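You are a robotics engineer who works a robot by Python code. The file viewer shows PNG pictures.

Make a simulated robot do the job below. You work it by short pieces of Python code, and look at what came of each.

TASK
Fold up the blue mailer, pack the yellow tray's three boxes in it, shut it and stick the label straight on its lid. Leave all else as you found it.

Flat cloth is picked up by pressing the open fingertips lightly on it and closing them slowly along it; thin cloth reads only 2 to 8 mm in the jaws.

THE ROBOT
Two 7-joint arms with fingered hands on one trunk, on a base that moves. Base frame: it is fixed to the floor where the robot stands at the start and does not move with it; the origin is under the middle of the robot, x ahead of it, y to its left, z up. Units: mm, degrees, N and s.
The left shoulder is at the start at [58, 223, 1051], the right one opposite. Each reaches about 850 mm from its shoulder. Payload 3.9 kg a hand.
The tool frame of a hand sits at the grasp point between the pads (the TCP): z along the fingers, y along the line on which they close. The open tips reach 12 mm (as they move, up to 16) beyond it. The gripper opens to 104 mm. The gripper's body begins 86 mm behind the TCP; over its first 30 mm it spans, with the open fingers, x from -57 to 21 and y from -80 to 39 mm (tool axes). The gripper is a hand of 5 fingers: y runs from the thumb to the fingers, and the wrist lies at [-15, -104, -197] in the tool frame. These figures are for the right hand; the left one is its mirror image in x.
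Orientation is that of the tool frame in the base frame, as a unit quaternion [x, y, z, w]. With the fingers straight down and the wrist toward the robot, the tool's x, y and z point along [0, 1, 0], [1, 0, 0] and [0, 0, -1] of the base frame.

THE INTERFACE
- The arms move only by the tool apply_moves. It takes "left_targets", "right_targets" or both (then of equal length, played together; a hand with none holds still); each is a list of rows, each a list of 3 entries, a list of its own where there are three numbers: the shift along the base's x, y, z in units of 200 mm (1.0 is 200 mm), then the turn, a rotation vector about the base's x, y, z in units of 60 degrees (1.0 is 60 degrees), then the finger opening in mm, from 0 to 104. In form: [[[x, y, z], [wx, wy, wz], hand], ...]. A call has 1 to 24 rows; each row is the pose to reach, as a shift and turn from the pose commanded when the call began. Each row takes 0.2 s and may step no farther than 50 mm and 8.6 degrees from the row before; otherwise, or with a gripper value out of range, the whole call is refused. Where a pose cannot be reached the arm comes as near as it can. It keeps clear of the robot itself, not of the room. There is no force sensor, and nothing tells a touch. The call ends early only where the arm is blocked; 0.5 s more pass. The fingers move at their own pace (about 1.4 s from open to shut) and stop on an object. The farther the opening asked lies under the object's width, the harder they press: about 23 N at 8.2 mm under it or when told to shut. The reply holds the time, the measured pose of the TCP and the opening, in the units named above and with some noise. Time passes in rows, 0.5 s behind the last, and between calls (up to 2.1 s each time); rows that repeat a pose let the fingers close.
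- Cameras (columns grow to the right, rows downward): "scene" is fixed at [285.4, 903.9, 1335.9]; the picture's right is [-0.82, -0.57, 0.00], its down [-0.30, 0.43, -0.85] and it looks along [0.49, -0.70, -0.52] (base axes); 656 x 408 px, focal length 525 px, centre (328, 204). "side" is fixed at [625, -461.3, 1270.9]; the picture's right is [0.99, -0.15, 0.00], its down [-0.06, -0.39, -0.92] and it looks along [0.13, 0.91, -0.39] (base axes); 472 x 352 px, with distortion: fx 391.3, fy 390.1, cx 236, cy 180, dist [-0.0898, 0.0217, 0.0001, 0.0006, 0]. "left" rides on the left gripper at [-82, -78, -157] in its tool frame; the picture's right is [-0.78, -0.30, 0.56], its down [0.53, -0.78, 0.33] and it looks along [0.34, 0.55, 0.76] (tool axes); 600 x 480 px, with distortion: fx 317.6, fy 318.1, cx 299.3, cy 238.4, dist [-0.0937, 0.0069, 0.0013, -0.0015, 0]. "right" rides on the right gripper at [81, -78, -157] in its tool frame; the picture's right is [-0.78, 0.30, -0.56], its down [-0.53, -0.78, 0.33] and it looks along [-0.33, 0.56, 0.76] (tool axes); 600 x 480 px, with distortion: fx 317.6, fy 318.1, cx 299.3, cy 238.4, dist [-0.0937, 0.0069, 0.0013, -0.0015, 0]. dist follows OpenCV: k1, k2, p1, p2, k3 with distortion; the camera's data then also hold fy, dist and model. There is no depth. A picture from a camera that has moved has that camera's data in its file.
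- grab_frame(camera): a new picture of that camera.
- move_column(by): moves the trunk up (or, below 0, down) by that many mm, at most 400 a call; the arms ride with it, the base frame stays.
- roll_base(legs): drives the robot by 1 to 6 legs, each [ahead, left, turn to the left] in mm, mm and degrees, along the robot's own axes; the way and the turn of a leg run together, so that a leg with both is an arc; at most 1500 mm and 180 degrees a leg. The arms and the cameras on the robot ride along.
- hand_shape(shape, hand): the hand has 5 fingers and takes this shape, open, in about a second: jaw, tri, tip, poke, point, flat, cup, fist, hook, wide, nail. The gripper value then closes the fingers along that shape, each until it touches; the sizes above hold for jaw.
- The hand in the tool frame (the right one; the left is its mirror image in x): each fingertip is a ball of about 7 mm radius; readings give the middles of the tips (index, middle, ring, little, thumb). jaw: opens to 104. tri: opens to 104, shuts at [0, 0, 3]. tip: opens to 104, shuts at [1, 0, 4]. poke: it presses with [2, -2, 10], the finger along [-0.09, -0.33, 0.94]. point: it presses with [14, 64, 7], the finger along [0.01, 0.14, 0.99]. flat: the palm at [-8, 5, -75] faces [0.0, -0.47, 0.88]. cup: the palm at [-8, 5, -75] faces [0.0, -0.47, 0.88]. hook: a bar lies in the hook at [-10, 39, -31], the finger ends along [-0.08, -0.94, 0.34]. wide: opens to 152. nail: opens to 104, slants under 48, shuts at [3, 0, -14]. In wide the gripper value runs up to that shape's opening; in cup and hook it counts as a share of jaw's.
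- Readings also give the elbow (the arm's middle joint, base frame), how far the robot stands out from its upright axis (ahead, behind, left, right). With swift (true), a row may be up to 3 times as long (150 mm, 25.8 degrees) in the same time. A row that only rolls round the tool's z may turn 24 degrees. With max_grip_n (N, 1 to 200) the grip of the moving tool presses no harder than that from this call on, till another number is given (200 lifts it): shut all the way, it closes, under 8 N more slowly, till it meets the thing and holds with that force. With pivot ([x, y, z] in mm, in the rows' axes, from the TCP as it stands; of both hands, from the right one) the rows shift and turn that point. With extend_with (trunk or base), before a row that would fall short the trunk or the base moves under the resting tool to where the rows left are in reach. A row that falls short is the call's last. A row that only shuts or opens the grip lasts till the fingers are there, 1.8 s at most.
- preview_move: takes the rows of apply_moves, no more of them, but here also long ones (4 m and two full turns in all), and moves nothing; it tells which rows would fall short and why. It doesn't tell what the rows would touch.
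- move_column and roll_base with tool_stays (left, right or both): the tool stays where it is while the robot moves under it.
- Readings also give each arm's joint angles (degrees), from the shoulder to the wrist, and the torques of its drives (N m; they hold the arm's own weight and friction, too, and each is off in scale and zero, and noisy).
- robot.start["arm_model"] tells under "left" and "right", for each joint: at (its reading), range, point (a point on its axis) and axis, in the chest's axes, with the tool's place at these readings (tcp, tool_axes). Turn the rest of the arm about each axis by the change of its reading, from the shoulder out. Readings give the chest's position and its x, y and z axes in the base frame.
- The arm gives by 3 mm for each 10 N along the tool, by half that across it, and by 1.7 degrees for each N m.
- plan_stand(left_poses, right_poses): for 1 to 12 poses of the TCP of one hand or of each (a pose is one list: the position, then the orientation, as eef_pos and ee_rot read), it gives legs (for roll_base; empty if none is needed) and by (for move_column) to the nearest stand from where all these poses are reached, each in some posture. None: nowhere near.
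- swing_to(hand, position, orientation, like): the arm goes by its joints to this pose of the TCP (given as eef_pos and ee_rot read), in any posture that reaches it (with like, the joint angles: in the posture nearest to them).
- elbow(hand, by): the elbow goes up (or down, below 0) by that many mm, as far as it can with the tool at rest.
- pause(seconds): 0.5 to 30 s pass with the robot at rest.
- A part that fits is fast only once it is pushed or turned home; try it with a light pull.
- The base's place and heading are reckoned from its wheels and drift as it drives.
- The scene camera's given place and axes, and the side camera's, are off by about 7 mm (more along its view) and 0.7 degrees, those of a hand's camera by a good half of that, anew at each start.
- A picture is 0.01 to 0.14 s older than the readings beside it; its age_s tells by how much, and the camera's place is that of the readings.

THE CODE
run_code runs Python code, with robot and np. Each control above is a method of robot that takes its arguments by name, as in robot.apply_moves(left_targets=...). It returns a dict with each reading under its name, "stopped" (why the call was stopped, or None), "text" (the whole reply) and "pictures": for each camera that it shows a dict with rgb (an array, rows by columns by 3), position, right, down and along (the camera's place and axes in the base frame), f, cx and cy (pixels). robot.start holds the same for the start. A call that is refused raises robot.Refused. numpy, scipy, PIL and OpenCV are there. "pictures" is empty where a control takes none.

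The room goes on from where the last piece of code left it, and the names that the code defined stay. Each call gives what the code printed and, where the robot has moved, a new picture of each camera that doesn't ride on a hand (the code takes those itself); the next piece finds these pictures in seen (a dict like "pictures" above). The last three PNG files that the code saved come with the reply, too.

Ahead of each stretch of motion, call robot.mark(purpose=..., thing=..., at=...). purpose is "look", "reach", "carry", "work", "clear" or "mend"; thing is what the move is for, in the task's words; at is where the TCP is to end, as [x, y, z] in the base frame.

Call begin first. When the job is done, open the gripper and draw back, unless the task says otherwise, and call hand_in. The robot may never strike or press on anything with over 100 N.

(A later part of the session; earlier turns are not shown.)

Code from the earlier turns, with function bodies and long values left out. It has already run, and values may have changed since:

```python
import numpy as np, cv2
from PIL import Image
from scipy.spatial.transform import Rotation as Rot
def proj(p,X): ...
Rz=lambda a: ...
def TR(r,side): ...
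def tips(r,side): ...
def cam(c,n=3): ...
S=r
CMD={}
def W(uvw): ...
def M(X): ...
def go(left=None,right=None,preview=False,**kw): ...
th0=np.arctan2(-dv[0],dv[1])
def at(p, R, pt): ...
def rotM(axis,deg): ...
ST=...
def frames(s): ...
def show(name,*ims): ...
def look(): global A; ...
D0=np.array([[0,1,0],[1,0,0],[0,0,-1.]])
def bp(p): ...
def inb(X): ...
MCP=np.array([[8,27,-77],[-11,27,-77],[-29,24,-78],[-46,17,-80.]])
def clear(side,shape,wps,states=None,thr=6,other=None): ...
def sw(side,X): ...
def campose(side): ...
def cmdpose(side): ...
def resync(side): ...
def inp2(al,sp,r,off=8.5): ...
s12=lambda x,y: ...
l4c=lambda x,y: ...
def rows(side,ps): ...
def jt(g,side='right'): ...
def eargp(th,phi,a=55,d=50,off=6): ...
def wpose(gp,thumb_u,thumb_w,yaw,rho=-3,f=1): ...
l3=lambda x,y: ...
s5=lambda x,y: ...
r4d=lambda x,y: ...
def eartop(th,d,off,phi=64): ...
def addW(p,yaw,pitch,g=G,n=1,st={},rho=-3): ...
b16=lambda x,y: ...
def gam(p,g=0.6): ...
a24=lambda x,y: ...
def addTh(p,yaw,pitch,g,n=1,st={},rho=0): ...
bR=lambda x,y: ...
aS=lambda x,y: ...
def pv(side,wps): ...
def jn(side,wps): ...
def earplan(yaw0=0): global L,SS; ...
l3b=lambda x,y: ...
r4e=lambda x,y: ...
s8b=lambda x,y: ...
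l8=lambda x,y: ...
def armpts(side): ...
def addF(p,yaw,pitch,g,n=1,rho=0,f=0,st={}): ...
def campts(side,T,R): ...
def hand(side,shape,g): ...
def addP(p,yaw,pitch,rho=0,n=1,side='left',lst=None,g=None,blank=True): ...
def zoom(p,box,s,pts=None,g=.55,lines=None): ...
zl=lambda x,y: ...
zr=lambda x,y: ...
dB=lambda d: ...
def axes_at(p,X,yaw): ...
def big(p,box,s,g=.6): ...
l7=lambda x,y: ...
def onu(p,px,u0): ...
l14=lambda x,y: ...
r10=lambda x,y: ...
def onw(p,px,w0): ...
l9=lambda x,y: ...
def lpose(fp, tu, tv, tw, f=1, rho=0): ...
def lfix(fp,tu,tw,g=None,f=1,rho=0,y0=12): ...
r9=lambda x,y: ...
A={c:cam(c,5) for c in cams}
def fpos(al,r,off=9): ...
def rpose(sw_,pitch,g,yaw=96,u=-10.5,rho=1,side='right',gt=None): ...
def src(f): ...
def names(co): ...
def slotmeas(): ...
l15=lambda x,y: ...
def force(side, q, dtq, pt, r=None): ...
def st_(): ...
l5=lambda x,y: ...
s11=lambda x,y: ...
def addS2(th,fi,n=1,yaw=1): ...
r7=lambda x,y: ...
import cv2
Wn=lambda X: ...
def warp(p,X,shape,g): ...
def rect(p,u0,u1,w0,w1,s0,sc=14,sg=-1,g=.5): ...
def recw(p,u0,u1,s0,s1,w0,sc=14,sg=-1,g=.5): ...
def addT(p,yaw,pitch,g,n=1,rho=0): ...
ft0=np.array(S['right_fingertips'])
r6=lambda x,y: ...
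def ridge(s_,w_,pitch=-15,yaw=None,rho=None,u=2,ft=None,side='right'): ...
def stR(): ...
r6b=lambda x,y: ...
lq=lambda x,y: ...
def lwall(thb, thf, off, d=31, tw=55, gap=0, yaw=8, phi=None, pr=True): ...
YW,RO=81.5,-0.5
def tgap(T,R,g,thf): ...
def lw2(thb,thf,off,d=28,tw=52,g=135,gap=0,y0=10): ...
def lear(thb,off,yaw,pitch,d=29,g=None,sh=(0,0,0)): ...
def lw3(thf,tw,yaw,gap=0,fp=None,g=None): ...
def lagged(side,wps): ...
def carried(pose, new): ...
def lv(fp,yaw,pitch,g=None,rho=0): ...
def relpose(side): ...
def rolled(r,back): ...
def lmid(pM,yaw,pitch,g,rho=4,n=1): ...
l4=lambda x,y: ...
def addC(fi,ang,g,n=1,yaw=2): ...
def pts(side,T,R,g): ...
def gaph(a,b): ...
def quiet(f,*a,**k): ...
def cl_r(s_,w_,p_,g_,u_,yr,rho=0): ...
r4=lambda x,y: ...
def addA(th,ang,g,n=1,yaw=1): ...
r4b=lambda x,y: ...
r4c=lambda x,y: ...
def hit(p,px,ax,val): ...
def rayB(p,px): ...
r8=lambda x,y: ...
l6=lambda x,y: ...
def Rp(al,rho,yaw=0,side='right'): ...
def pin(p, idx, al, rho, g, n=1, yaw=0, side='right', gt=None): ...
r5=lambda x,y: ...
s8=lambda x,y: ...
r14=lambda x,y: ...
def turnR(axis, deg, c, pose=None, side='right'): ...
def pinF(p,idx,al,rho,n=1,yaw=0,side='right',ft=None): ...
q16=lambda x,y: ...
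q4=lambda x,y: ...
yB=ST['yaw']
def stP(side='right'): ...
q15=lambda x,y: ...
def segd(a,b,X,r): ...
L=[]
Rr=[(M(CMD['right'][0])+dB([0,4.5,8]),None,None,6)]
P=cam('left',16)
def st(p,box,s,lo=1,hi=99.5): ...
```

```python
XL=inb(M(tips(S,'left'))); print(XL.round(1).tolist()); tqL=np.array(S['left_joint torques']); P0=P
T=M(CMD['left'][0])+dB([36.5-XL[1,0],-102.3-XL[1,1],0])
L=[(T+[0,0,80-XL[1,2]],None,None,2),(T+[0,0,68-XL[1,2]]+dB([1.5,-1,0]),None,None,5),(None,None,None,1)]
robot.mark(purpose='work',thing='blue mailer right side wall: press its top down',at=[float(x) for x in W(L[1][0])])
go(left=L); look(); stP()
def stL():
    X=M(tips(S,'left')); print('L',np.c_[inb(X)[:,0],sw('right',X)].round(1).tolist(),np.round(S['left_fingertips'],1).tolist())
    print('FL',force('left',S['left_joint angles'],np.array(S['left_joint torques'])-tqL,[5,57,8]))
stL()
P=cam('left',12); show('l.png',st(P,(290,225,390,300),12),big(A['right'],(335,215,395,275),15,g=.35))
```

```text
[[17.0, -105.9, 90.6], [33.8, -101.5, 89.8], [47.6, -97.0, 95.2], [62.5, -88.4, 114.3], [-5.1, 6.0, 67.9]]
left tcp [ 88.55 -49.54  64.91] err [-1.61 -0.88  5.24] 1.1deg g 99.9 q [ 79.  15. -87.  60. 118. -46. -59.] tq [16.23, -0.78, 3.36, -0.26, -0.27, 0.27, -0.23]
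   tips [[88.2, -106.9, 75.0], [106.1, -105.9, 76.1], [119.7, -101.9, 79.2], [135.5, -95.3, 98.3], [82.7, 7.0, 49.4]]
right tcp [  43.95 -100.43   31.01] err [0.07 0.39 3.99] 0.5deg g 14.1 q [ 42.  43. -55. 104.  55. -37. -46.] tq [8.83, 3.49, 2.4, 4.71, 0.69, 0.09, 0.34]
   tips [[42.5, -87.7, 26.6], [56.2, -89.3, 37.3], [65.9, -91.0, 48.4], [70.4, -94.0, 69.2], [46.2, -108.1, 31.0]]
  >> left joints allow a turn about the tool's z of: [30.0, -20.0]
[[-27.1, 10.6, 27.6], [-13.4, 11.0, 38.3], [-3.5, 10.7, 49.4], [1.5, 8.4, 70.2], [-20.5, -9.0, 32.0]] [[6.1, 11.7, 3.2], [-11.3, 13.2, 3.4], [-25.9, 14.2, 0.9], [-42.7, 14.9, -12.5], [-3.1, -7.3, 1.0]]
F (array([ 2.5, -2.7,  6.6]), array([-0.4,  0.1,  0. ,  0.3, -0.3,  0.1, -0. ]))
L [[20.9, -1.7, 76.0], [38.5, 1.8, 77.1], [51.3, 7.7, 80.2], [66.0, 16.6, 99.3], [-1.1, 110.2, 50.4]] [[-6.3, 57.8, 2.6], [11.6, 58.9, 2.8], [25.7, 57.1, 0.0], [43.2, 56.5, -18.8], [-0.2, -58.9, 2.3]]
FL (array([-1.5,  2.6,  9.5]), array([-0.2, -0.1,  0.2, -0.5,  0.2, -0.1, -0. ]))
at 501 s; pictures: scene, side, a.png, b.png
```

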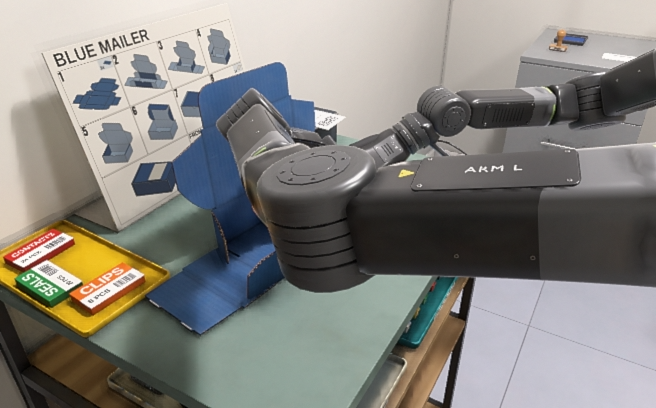

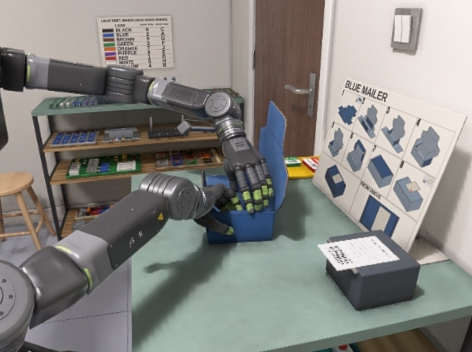

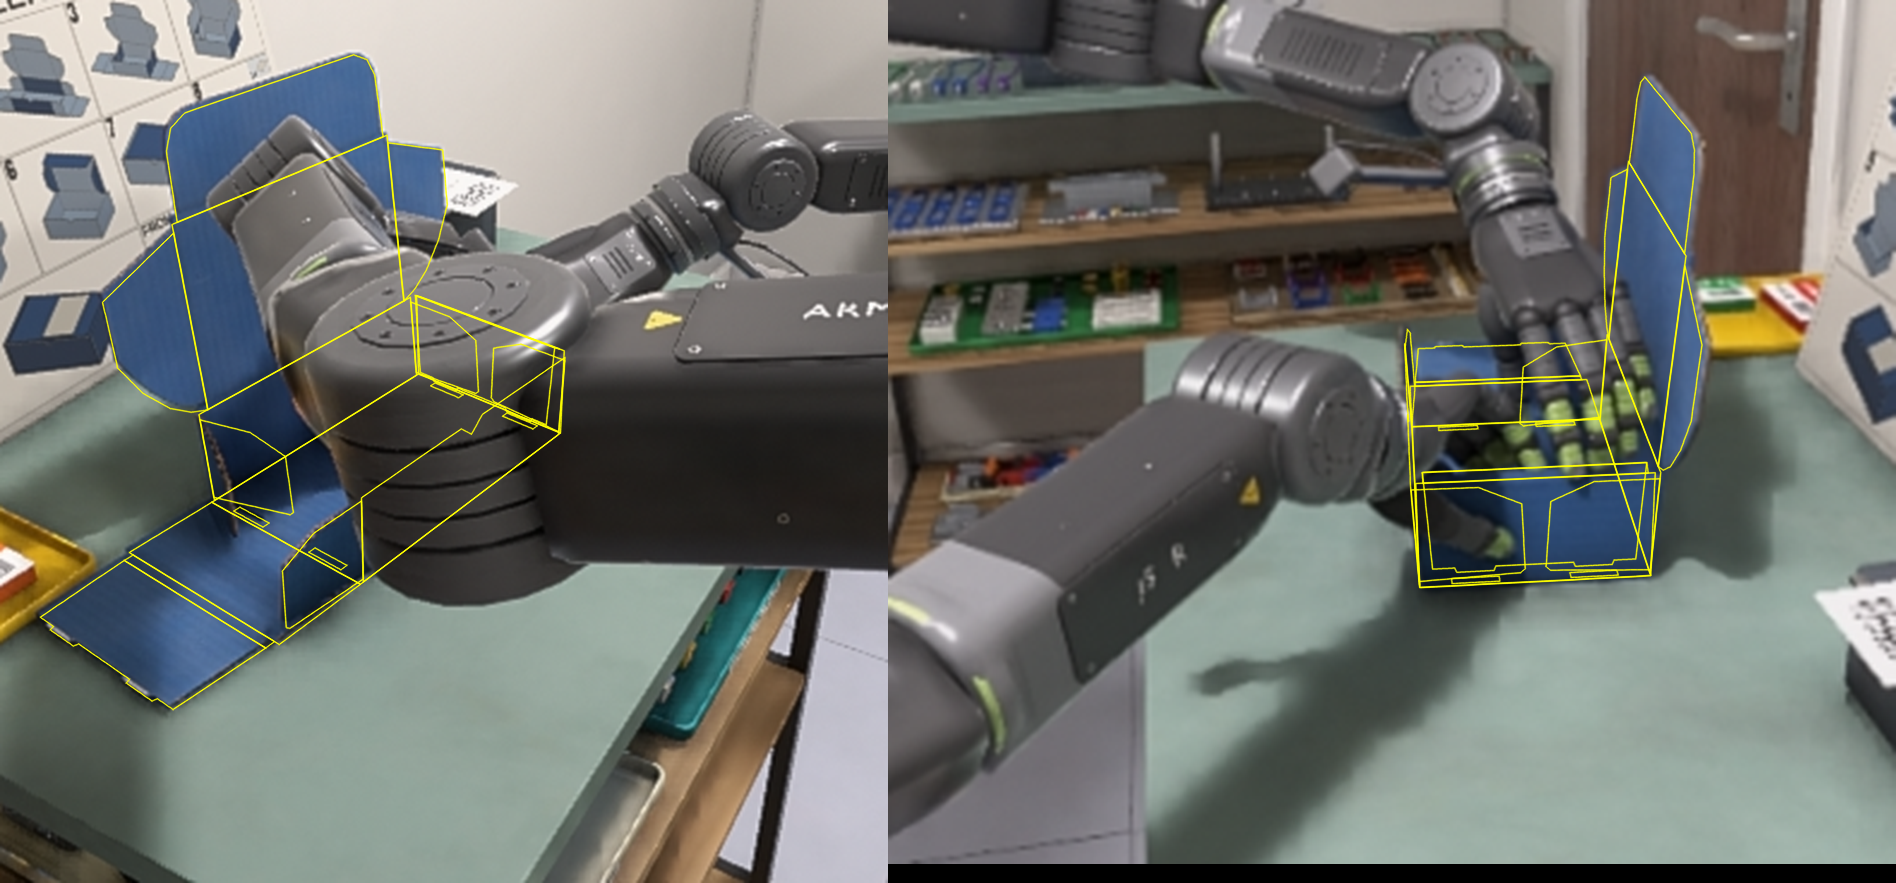

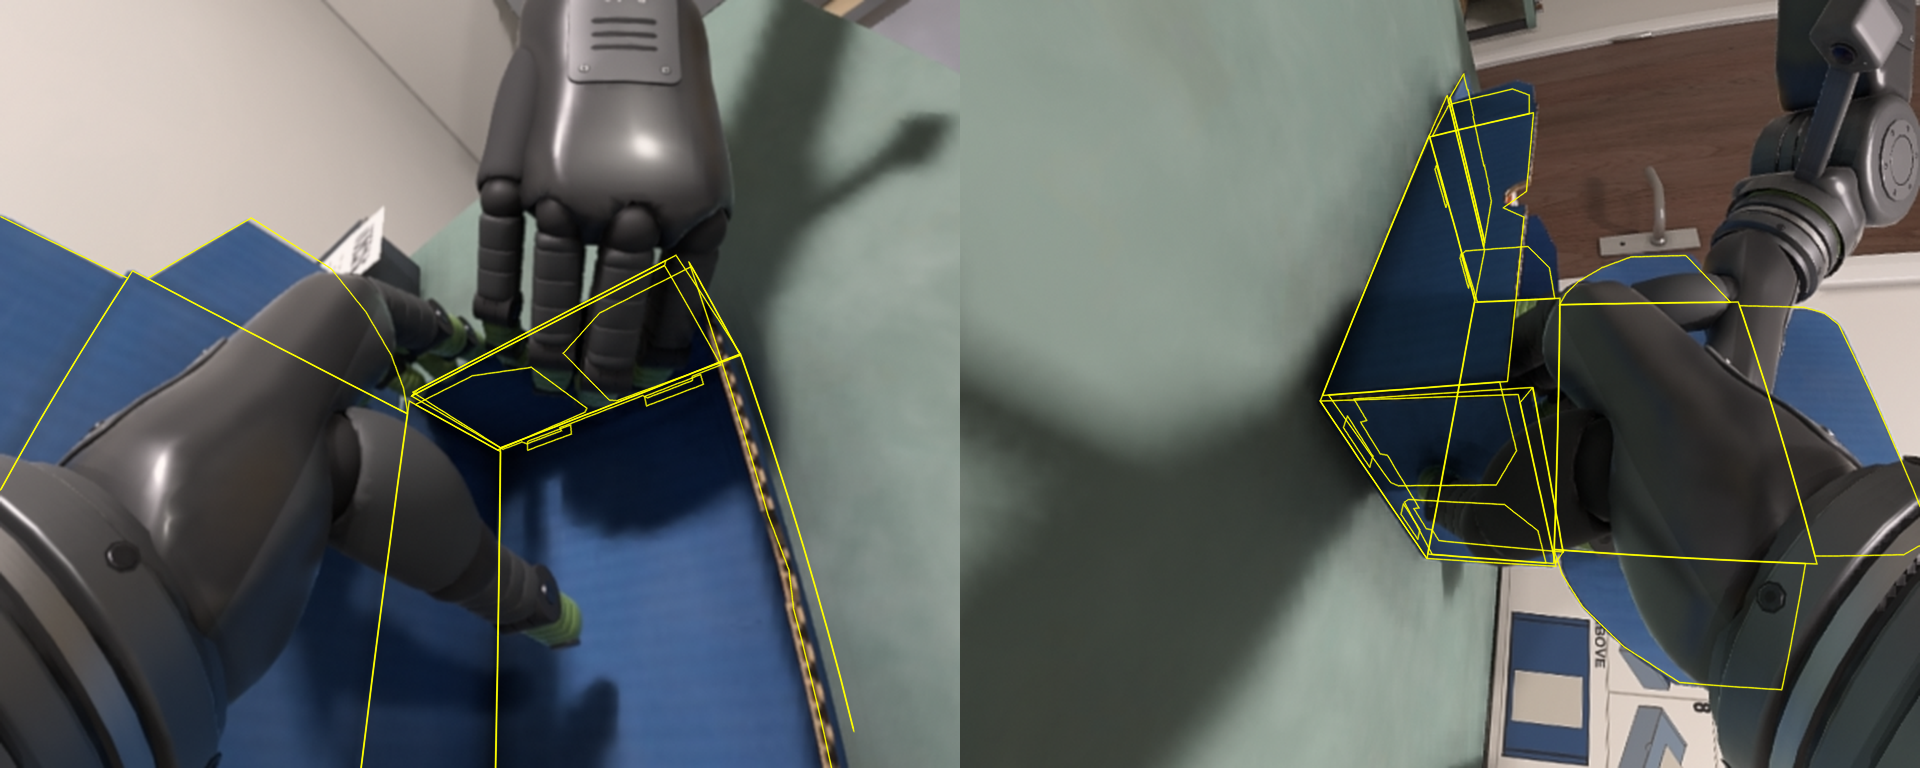

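```python
show('l.png',st(P,(310,250,380,295),14),big(A['right'],(335,215,395,275),15,g=.35))
def wrp(p,us,ws,s0,sc=16):
    uu,ww=np.meshgrid(np.arange(*us,1/sc),np.arange(ws[1],ws[0],-1/sc)); X=np.c_[uu.ravel(),np.full(uu.size,-(107-s0)),ww.ravel()]
    B=frames(ST)['base']; X=X@B[:3,:3].T+B[:3,3]; px=proj(p,Wn(X)).reshape(*uu.shape,2).astype(np.float32)
    a=cv2.remap(p['rgb'].astype(np.float32),px[...,0],px[...,1],cv2.INTER_CUBIC); return (np.clip(a/40,0,1)**.8*255).astype(np.uint8)
show('a.png',np.vstack([wrp(P0,(5,70),(-14,16),6),wrp(P,(5,70),(-14,16),6)]))
```

```text
at 501 s; pictures: l.png, a.png
```

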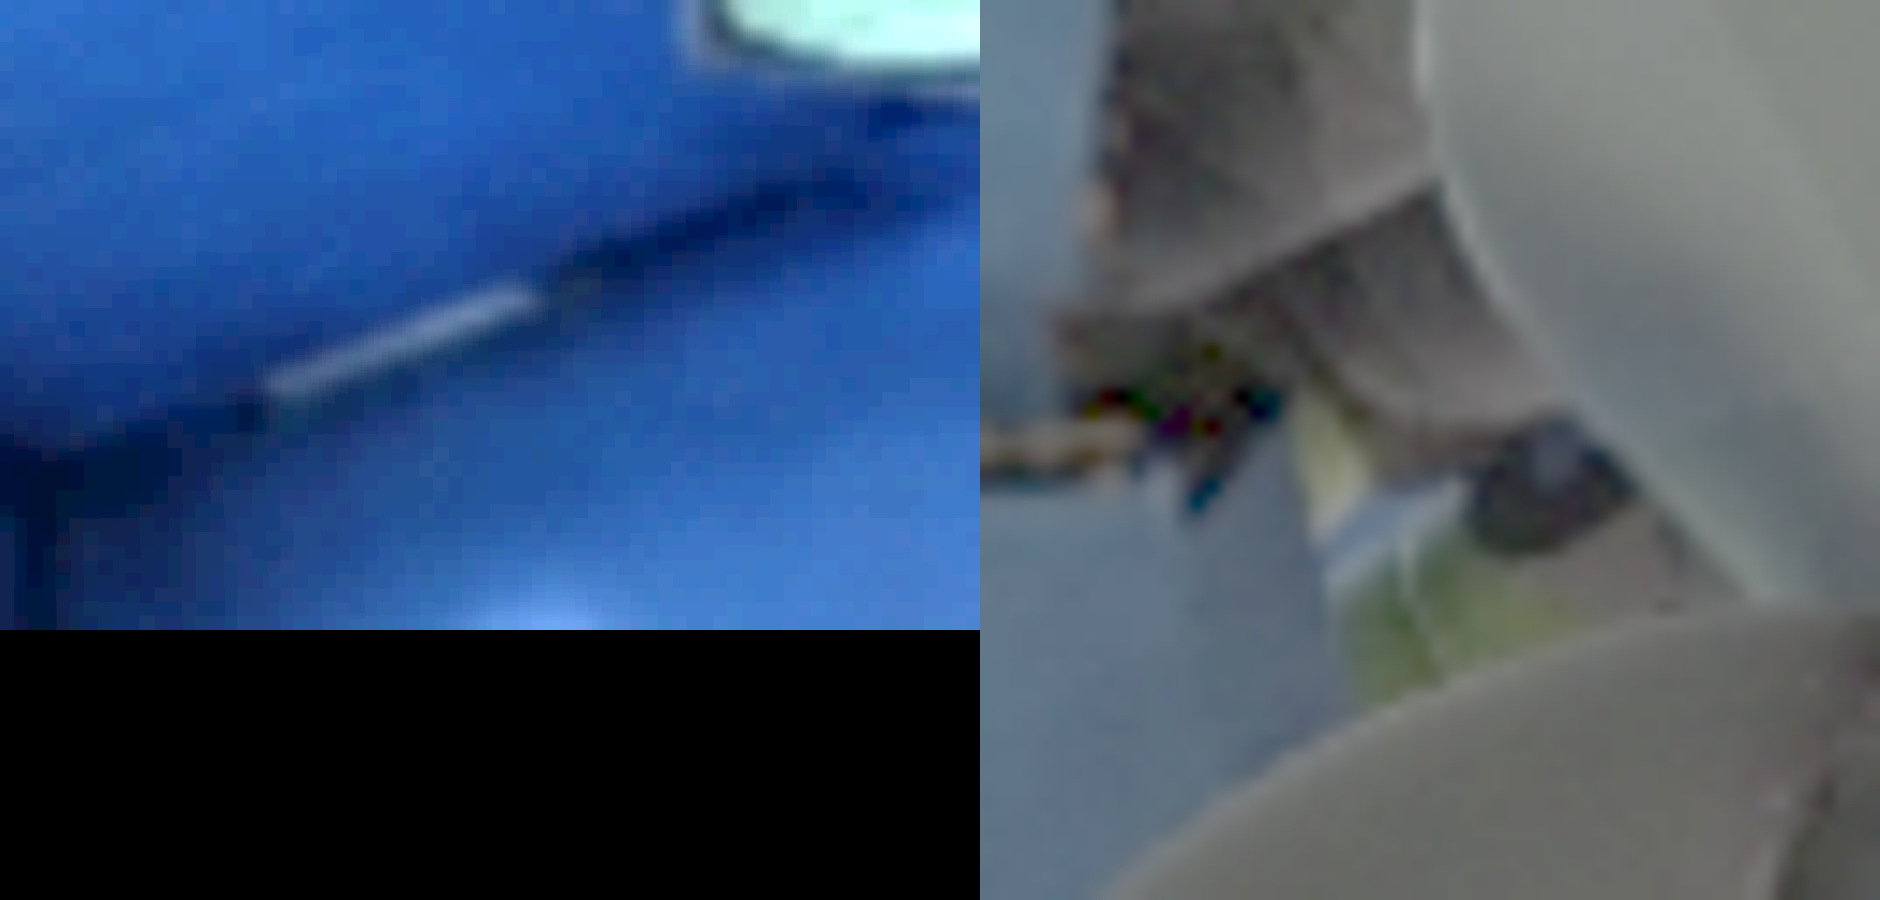

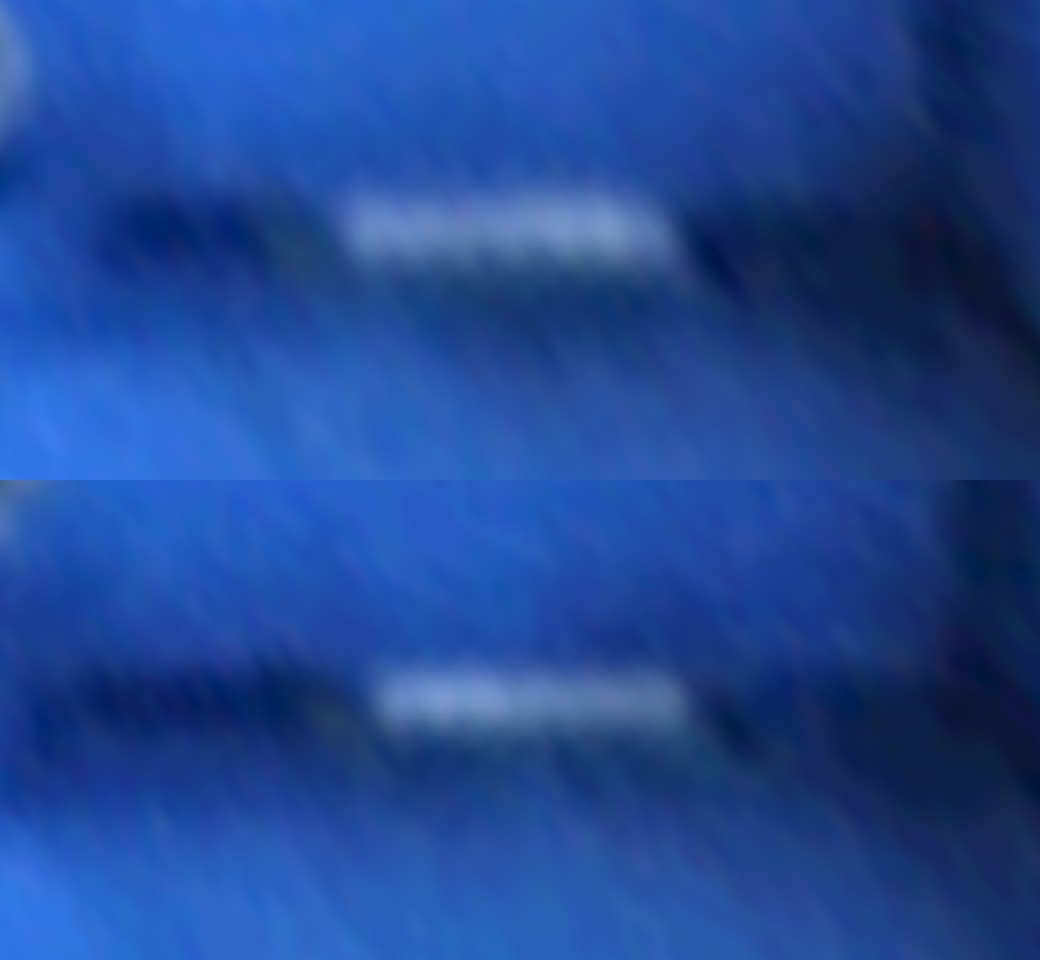

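```python
T=M(CMD['left'][0])
L=[(T+dB([0,2,0]),None,None,3),(T+dB([1.5,2,-9]),None,None,4),(None,None,None,1)]
Rr=[(M(CMD['right'][0])+dB([0,0,2]),None,None,3)]
go(left=L,right=Rr,max_grip_n=7); look(); stP(); stL()
P1=P; P=cam('left',12)
show('a.png',np.vstack([wrp(P1,(5,70),(-14,16),6),wrp(P,(5,70),(-14,16),6)]),big(A['right'],(335,215,395,275),15,g=.35))
```

```text
left tcp [ 91.9  -50.23  63.51] err [-0.04 -3.33 12.84] 2.3deg g 102.5 q [ 78.  15. -86.  59. 118. -46. -60.] tq [12.6, 2.28, -1.01, -1.44, -1.68, -0.54, -0.21]
   tips [[91.4, -107.3, 74.9], [108.5, -107.8, 74.9], [122.9, -102.4, 79.1], [138.6, -95.3, 98.1], [86.2, 6.0, 46.7]]
right tcp [ 43.6  -99.9   31.21] err [-0.29  0.92  2.19] 0.4deg g 14.3 q [ 43.  43. -55. 104.  55. -37. -46.] tq [9.97, 4.65, 3.87, 5.61, 0.41, 0.5, 0.28]
   tips [[42.6, -85.9, 26.4], [57.0, -87.7, 36.8], [67.8, -90.3, 50.6], [71.9, -91.9, 70.3], [45.8, -107.6, 31.2]]
  >> left joints allow a turn about the tool's z of: [30.0, -20.0]
  >> right joints allow a turn about the tool's z of: [80.0, -230.0]
[[-27.3, 12.4, 27.4], [-12.8, 12.7, 37.8], [-1.7, 11.7, 51.6], [2.6, 10.7, 71.3], [-20.9, -8.6, 32.2]] [[6.2, 12.9, 3.8], [-11.6, 14.2, 4.7], [-28.8, 14.9, 0.6], [-44.3, 16.7, -12.2], [-3.1, -7.3, 1.0]]
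F (array([4.9, 0.2, 2.4]), array([-0.7,  0.2, -0. ,  0.4, -0.4,  0.3, -0.1]))
L [[24.1, -1.7, 75.9], [41.1, 0.3, 75.9], [54.5, 7.8, 80.1], [69.1, 17.0, 99.1], [2.6, 109.7, 47.7]] [[-6.3, 57.8, 2.6], [10.6, 59.9, 4.1], [25.7, 57.1, 0.0], [43.2, 56.5, -18.8], [-0.2, -58.9, 2.3]]
FL (array([-1.4, -1.1, 16.4]), array([ 0.2,  0.1, -0.5,  0.1,  0.1,  0.1,  0.1]))
at 503 s; pictures: scene, side, b.png, a.png
```

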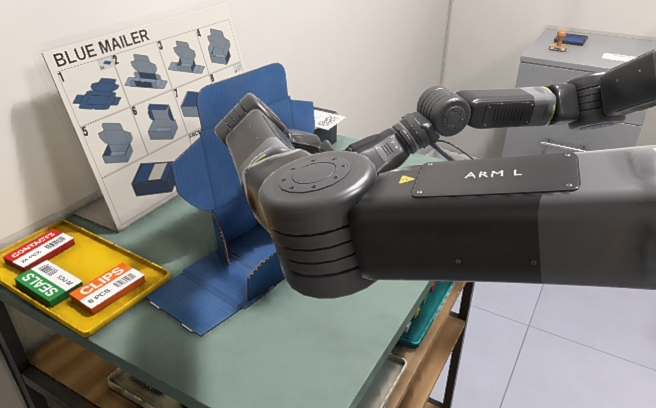

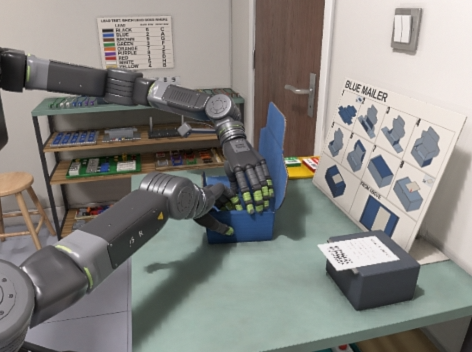

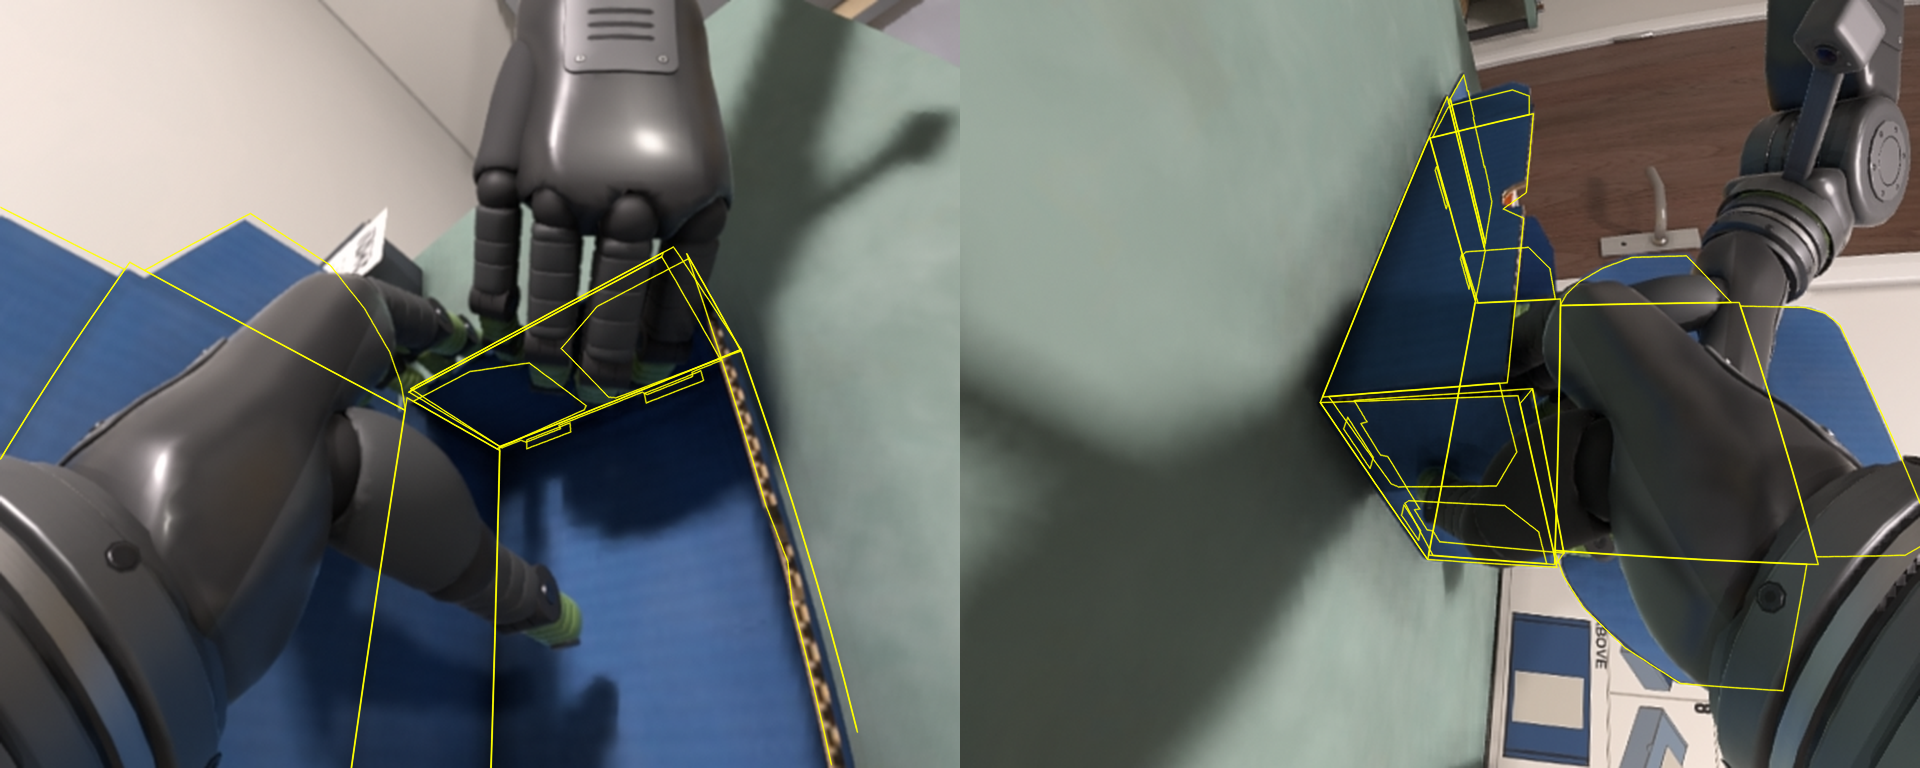

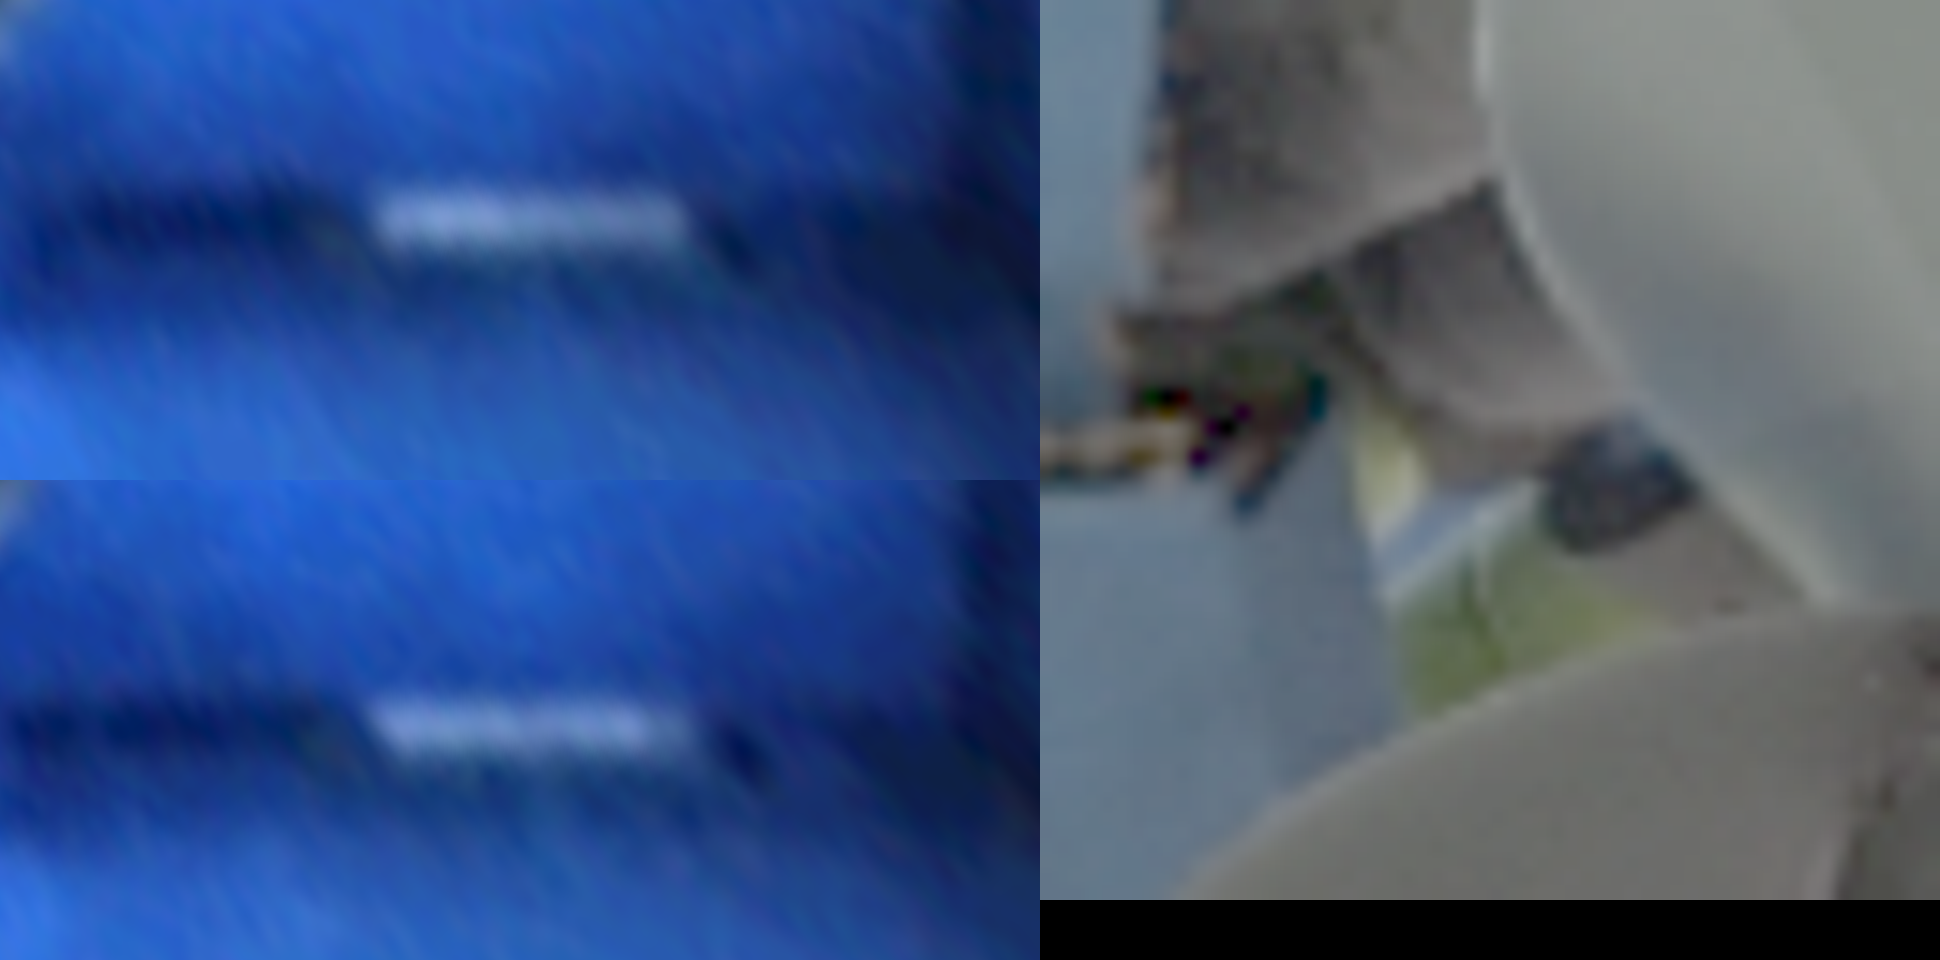

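```python
T=M(CMD['left'][0])
L=[(T+dB([-2,-2,21.5]),None,None,2),(T+dB([-3,2.5,20.5]),None,None,1),(T+dB([-2,6.5,-1]),None,None,6),(None,None,None,1)]
go(left=L); look(); stP(); stL()
P1=P; P=cam('left',12)
show('a.png',np.vstack([wrp(P1,(5,70),(-14,16),6),wrp(P,(5,70),(-14,16),6)]),big(A['right'],(335,215,395,275),15,g=.35))
```

```text
left tcp [ 89.5  -40.79  59.71] err [-1.41 -0.61 10.04] 1.8deg g 98.4 q [ 78.  16. -86.  59. 120. -47. -61.] tq [13.1, -1.75, 1.64, 0.33, -0.78, 0.25, -0.31]
   tips [[90.1, -101.1, 72.3], [106.5, -95.5, 70.4], [120.7, -93.0, 74.5], [136.6, -86.1, 93.4], [83.6, 15.6, 43.5]]
right tcp [  43.6  -101.     32.01] err [-0.28 -0.19  2.99] 0.3deg g 14.7 q [ 43.  43. -55. 104.  56. -36. -46.] tq [10.16, 2.74, 3.67, 5.26, 0.64, 0.89, 0.19]
   tips [[42.6, -87.0, 27.3], [56.1, -90.2, 38.3], [66.5, -92.4, 49.4], [70.5, -94.8, 68.8], [45.7, -109.7, 31.8]]
  >> left joints allow a turn about the tool's z of: [30.0, -20.0]
[[-27.2, 11.3, 28.3], [-13.3, 10.1, 39.3], [-2.7, 9.5, 50.4], [1.6, 7.7, 69.8], [-20.7, -10.6, 32.8]] [[6.2, 12.9, 3.8], [-11.5, 12.9, 3.5], [-26.7, 13.6, 1.2], [-42.0, 14.7, -11.5], [-3.1, -8.3, 1.0]]
F (array([ 0.6, -4.1,  4.6]), array([-0.6,  0.2,  0.2,  0.2, -0.2,  0.3, -0.1]))
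L [[21.9, 4.3, 73.3], [37.4, 12.2, 71.4], [51.0, 16.7, 75.5], [65.8, 25.9, 94.4], [-1.4, 118.7, 44.5]] [[-5.7, 61.3, 1.8], [11.2, 57.1, 3.5], [25.7, 57.1, 0.0], [43.2, 56.5, -18.8], [-0.2, -58.9, 2.3]]
FL (array([-2.2,  5.7, 14.8]), array([-0.5,  0.2,  0.4, -0. ,  0.1,  0.1, -0.1]))
at 506 s; pictures: scene, side, b.png, a.png
```

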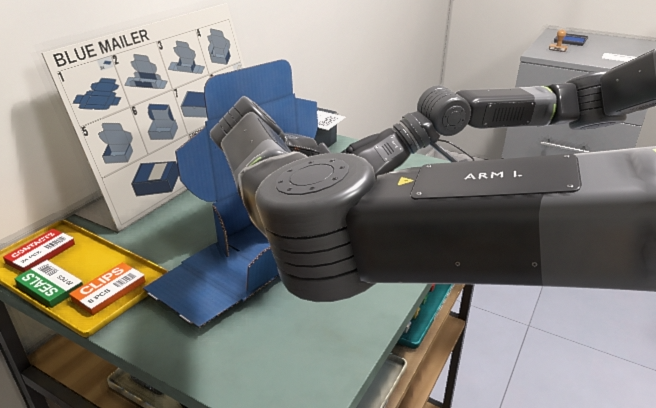

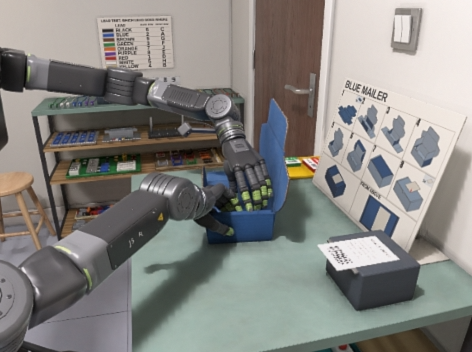

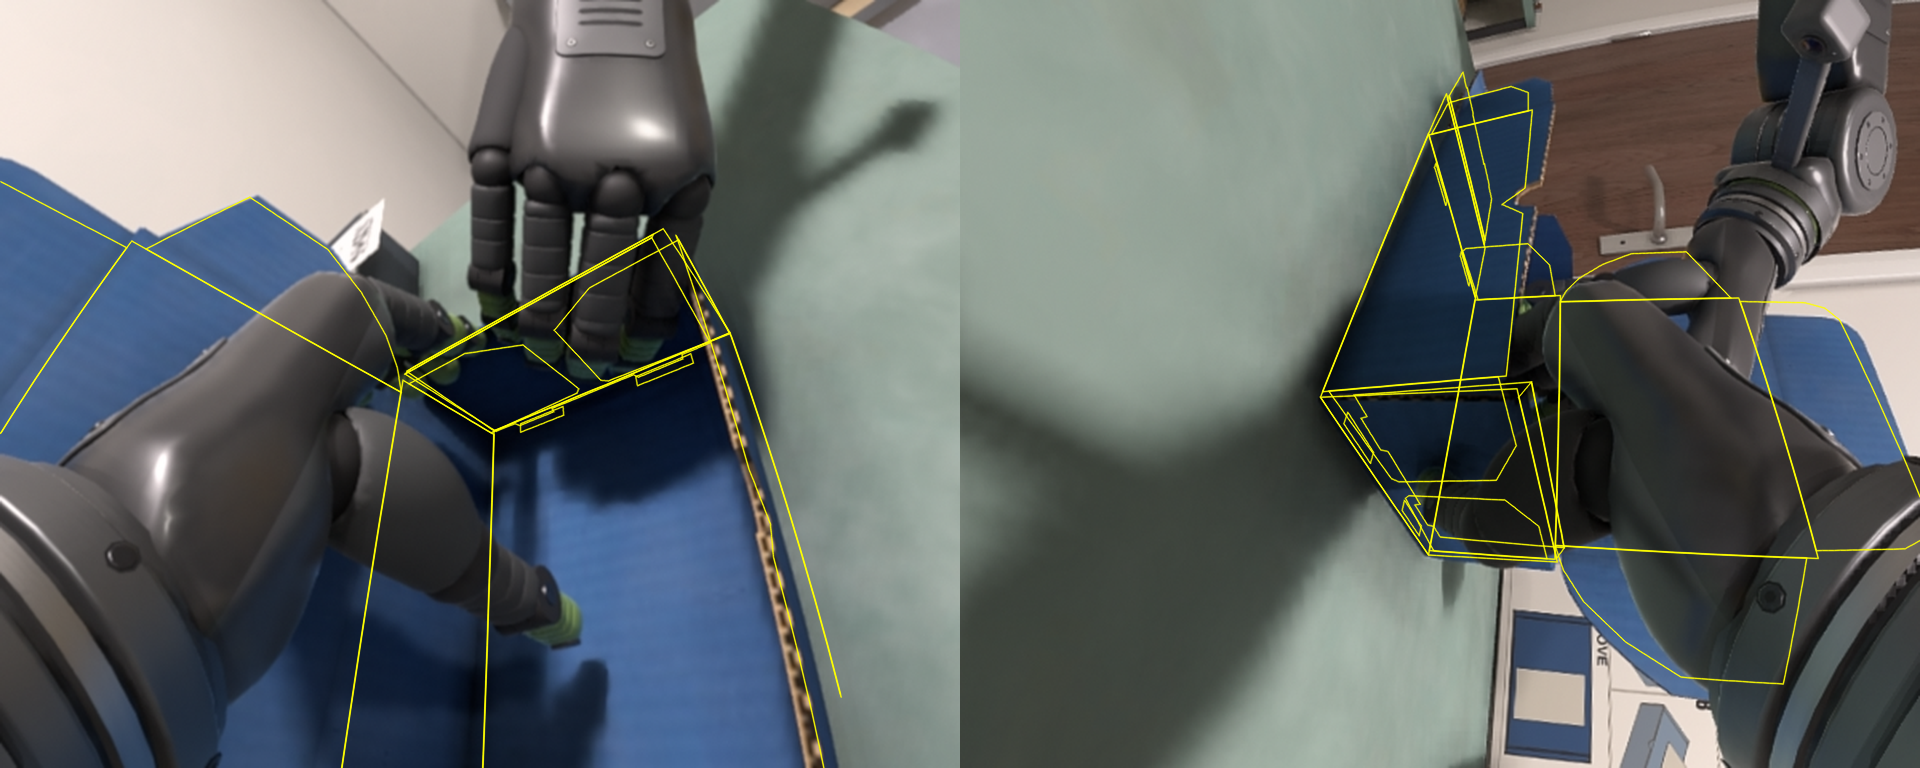

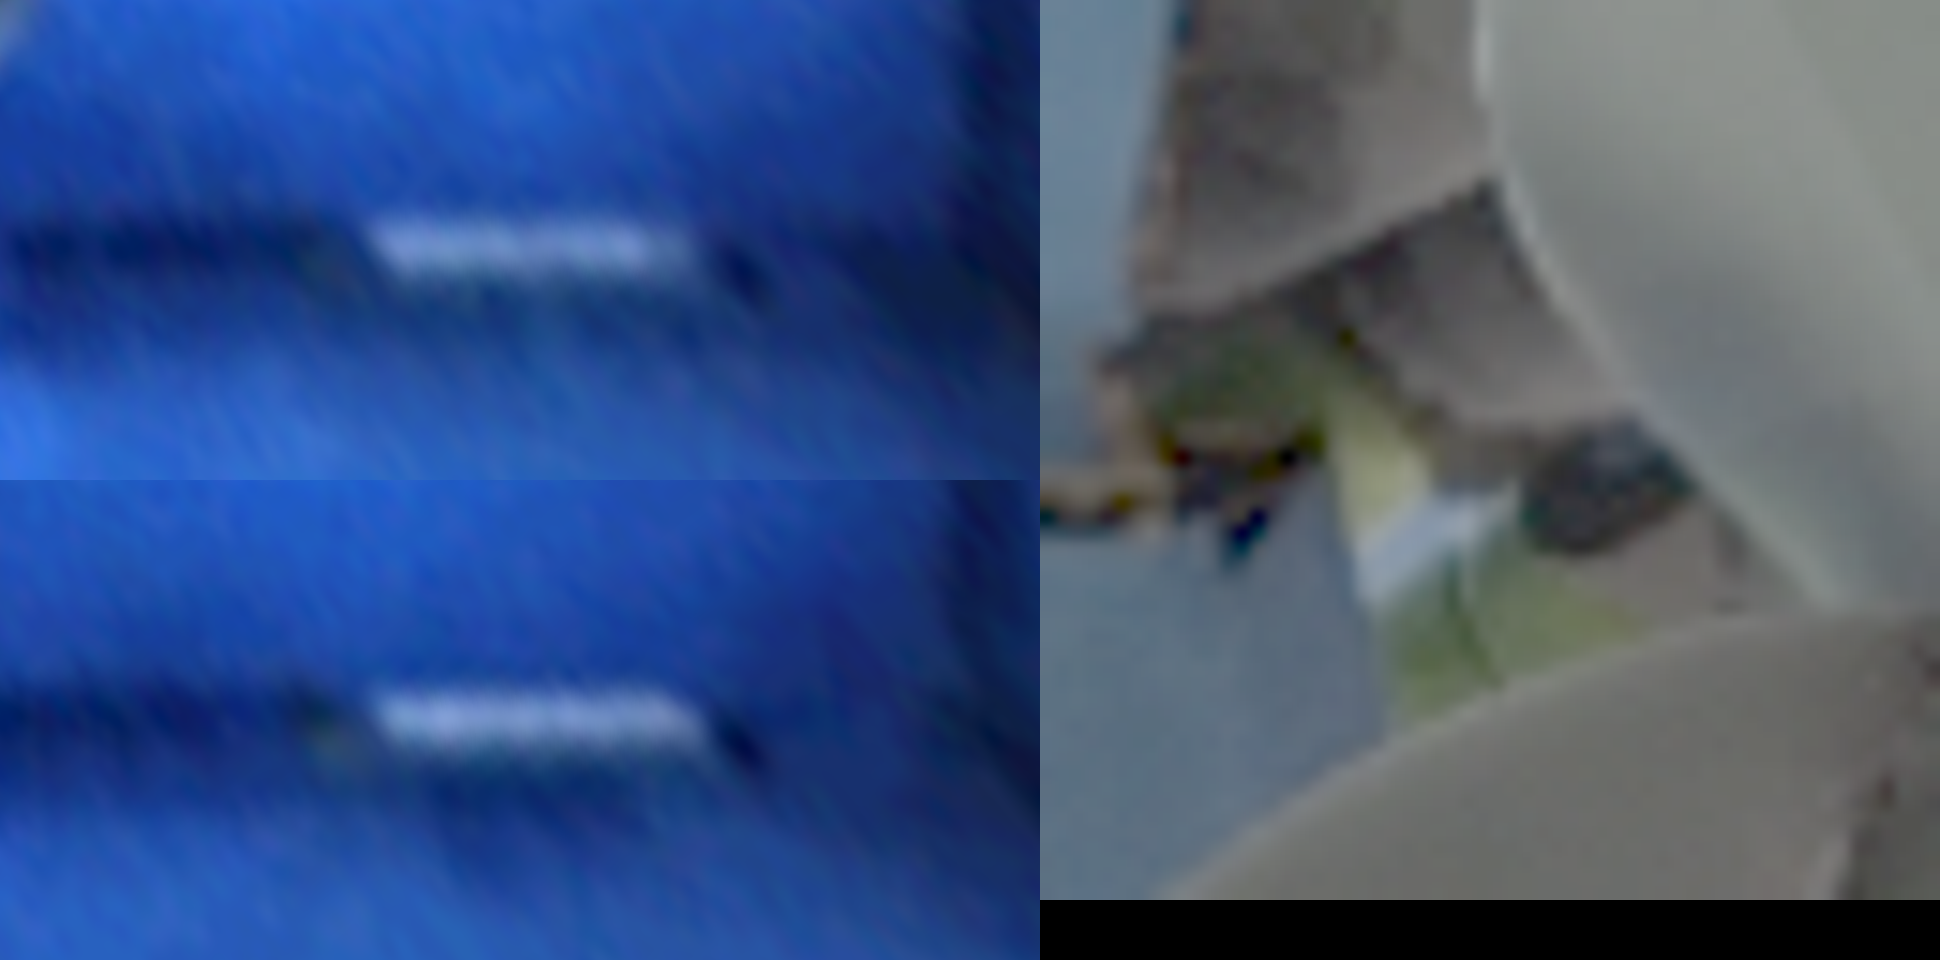

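```python
print(MCP); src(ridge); print(YW,RO,ft0)
XR,rR=armpts('right'); cR_,crr=campts('right',M(TR(S,'right')[0]),TR(S,'right')[1]); XR=np.vstack([XR,cR_]); rR=np.r_[rR,crr]
ST.update(back=85.5,front=86,earLB=70)
FL0=np.array([[-6.3,57.8,2.6],[11.2,57.1,3.5],[25.7,57.1,0.0],[43.2,56.5,-18.8],[-0.2,-58.9,2.3]])
def lr(u,s,w,pitch=-18,rho=10,yaw=-90,n=1,idx=1):
    R=Rz(th0)@Rz(np.radians(yB))@rotM([0,1,0],-rho)@Rot.from_euler('ZY',[yaw,-pitch],degrees=True).as_matrix()@D0
    T=at(bp([u,-107+s,w-1]),R,FL0[idx]); X=T+FL0@(Rz(th0).T@R).T; print(np.c_[inb(X)[:,0],sw('right',X)].round(1).tolist()); return T,R,None,n
L=[(M(CMD['left'][0])+dB([-1,-3,26]),None,None,3),lr(30,5,88,n=4),lr(30,5,79,n=2)]
clear('left','wide',L,None,thr=12,other=(XR,rR)); go(left=L,preview=True)
```

```text
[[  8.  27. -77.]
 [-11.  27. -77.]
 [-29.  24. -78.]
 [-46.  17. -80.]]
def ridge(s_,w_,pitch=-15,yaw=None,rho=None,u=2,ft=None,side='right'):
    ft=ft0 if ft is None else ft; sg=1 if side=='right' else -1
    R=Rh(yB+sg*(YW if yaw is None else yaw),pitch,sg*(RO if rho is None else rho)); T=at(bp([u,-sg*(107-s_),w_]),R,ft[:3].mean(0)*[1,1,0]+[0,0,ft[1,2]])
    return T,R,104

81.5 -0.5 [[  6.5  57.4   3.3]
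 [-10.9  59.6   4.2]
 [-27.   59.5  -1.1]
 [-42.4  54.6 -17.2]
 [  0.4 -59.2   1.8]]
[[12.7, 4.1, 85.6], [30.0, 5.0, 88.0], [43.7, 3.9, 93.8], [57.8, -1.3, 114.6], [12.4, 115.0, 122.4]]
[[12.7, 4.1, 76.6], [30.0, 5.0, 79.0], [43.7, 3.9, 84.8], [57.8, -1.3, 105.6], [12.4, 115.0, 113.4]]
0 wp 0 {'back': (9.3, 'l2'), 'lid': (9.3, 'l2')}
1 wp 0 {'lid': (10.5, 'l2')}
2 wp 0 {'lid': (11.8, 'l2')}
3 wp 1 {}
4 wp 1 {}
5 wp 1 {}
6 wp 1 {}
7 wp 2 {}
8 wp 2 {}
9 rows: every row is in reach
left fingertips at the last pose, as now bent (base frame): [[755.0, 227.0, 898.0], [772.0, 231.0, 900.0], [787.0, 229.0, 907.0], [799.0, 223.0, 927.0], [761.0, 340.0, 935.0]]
at 506 s; pictures: scene, side
```

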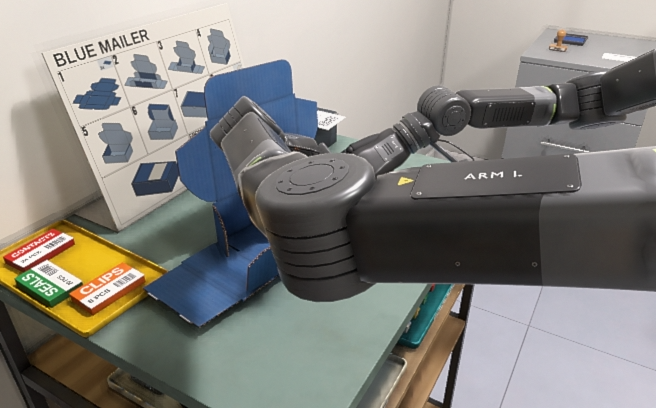

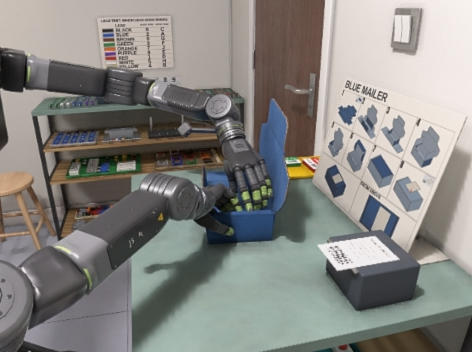

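```python
L=[(M(CMD['left'][0])+dB([-1,-3,25]),None,None,2),lr(35,4.5,87,-20,3,-88,n=4),lr(35,4.5,79,-20,3,-88,n=2),lr(36,5,70,-20,3,-88,n=3)]
clear('left','wide',L[:3],None,thr=12,other=(XR,rR))
```

```text
[[17.5, 2.9, 86.7], [35.0, 4.5, 87.0], [49.3, 3.8, 91.0], [66.1, -1.4, 109.8], [17.7, 112.6, 127.0]]
[[17.5, 2.9, 78.7], [35.0, 4.5, 79.0], [49.3, 3.8, 83.0], [66.1, -1.4, 101.8], [17.7, 112.6, 119.0]]
[[18.5, 3.4, 69.7], [36.0, 5.0, 70.0], [50.3, 4.3, 74.0], [67.1, -0.9, 92.8], [18.7, 113.1, 110.0]]
0 wp 0 {'back': (9.6, 'l2'), 'lid': (9.5, 'l2')}
1 wp 0 {'lid': (11.3, 'l2')}
2 wp 1 {'lid': (11.0, 'l2')}
3 wp 1 {'lid': (9.7, 'l2')}
4 wp 1 {'lid': (8.5, 'l2')}
5 wp 1 {'lid': (7.4, 'palm'), 'tuck': (10.2, 'palm'), 'dustR': (9.2, 'palm')}
6 wp 2 {'lid': (7.0, 'palm'), 'tuck': (10.5, 'palm'), 'dustR': (8.8, 'palm')}
7 wp 2 {'lid': (6.6, 'palm'), 'tuck': (11.6, 'palm'), 'dustR': (8.4, 'palm')}
at 506 s; pictures: none, as the robot has not moved
```

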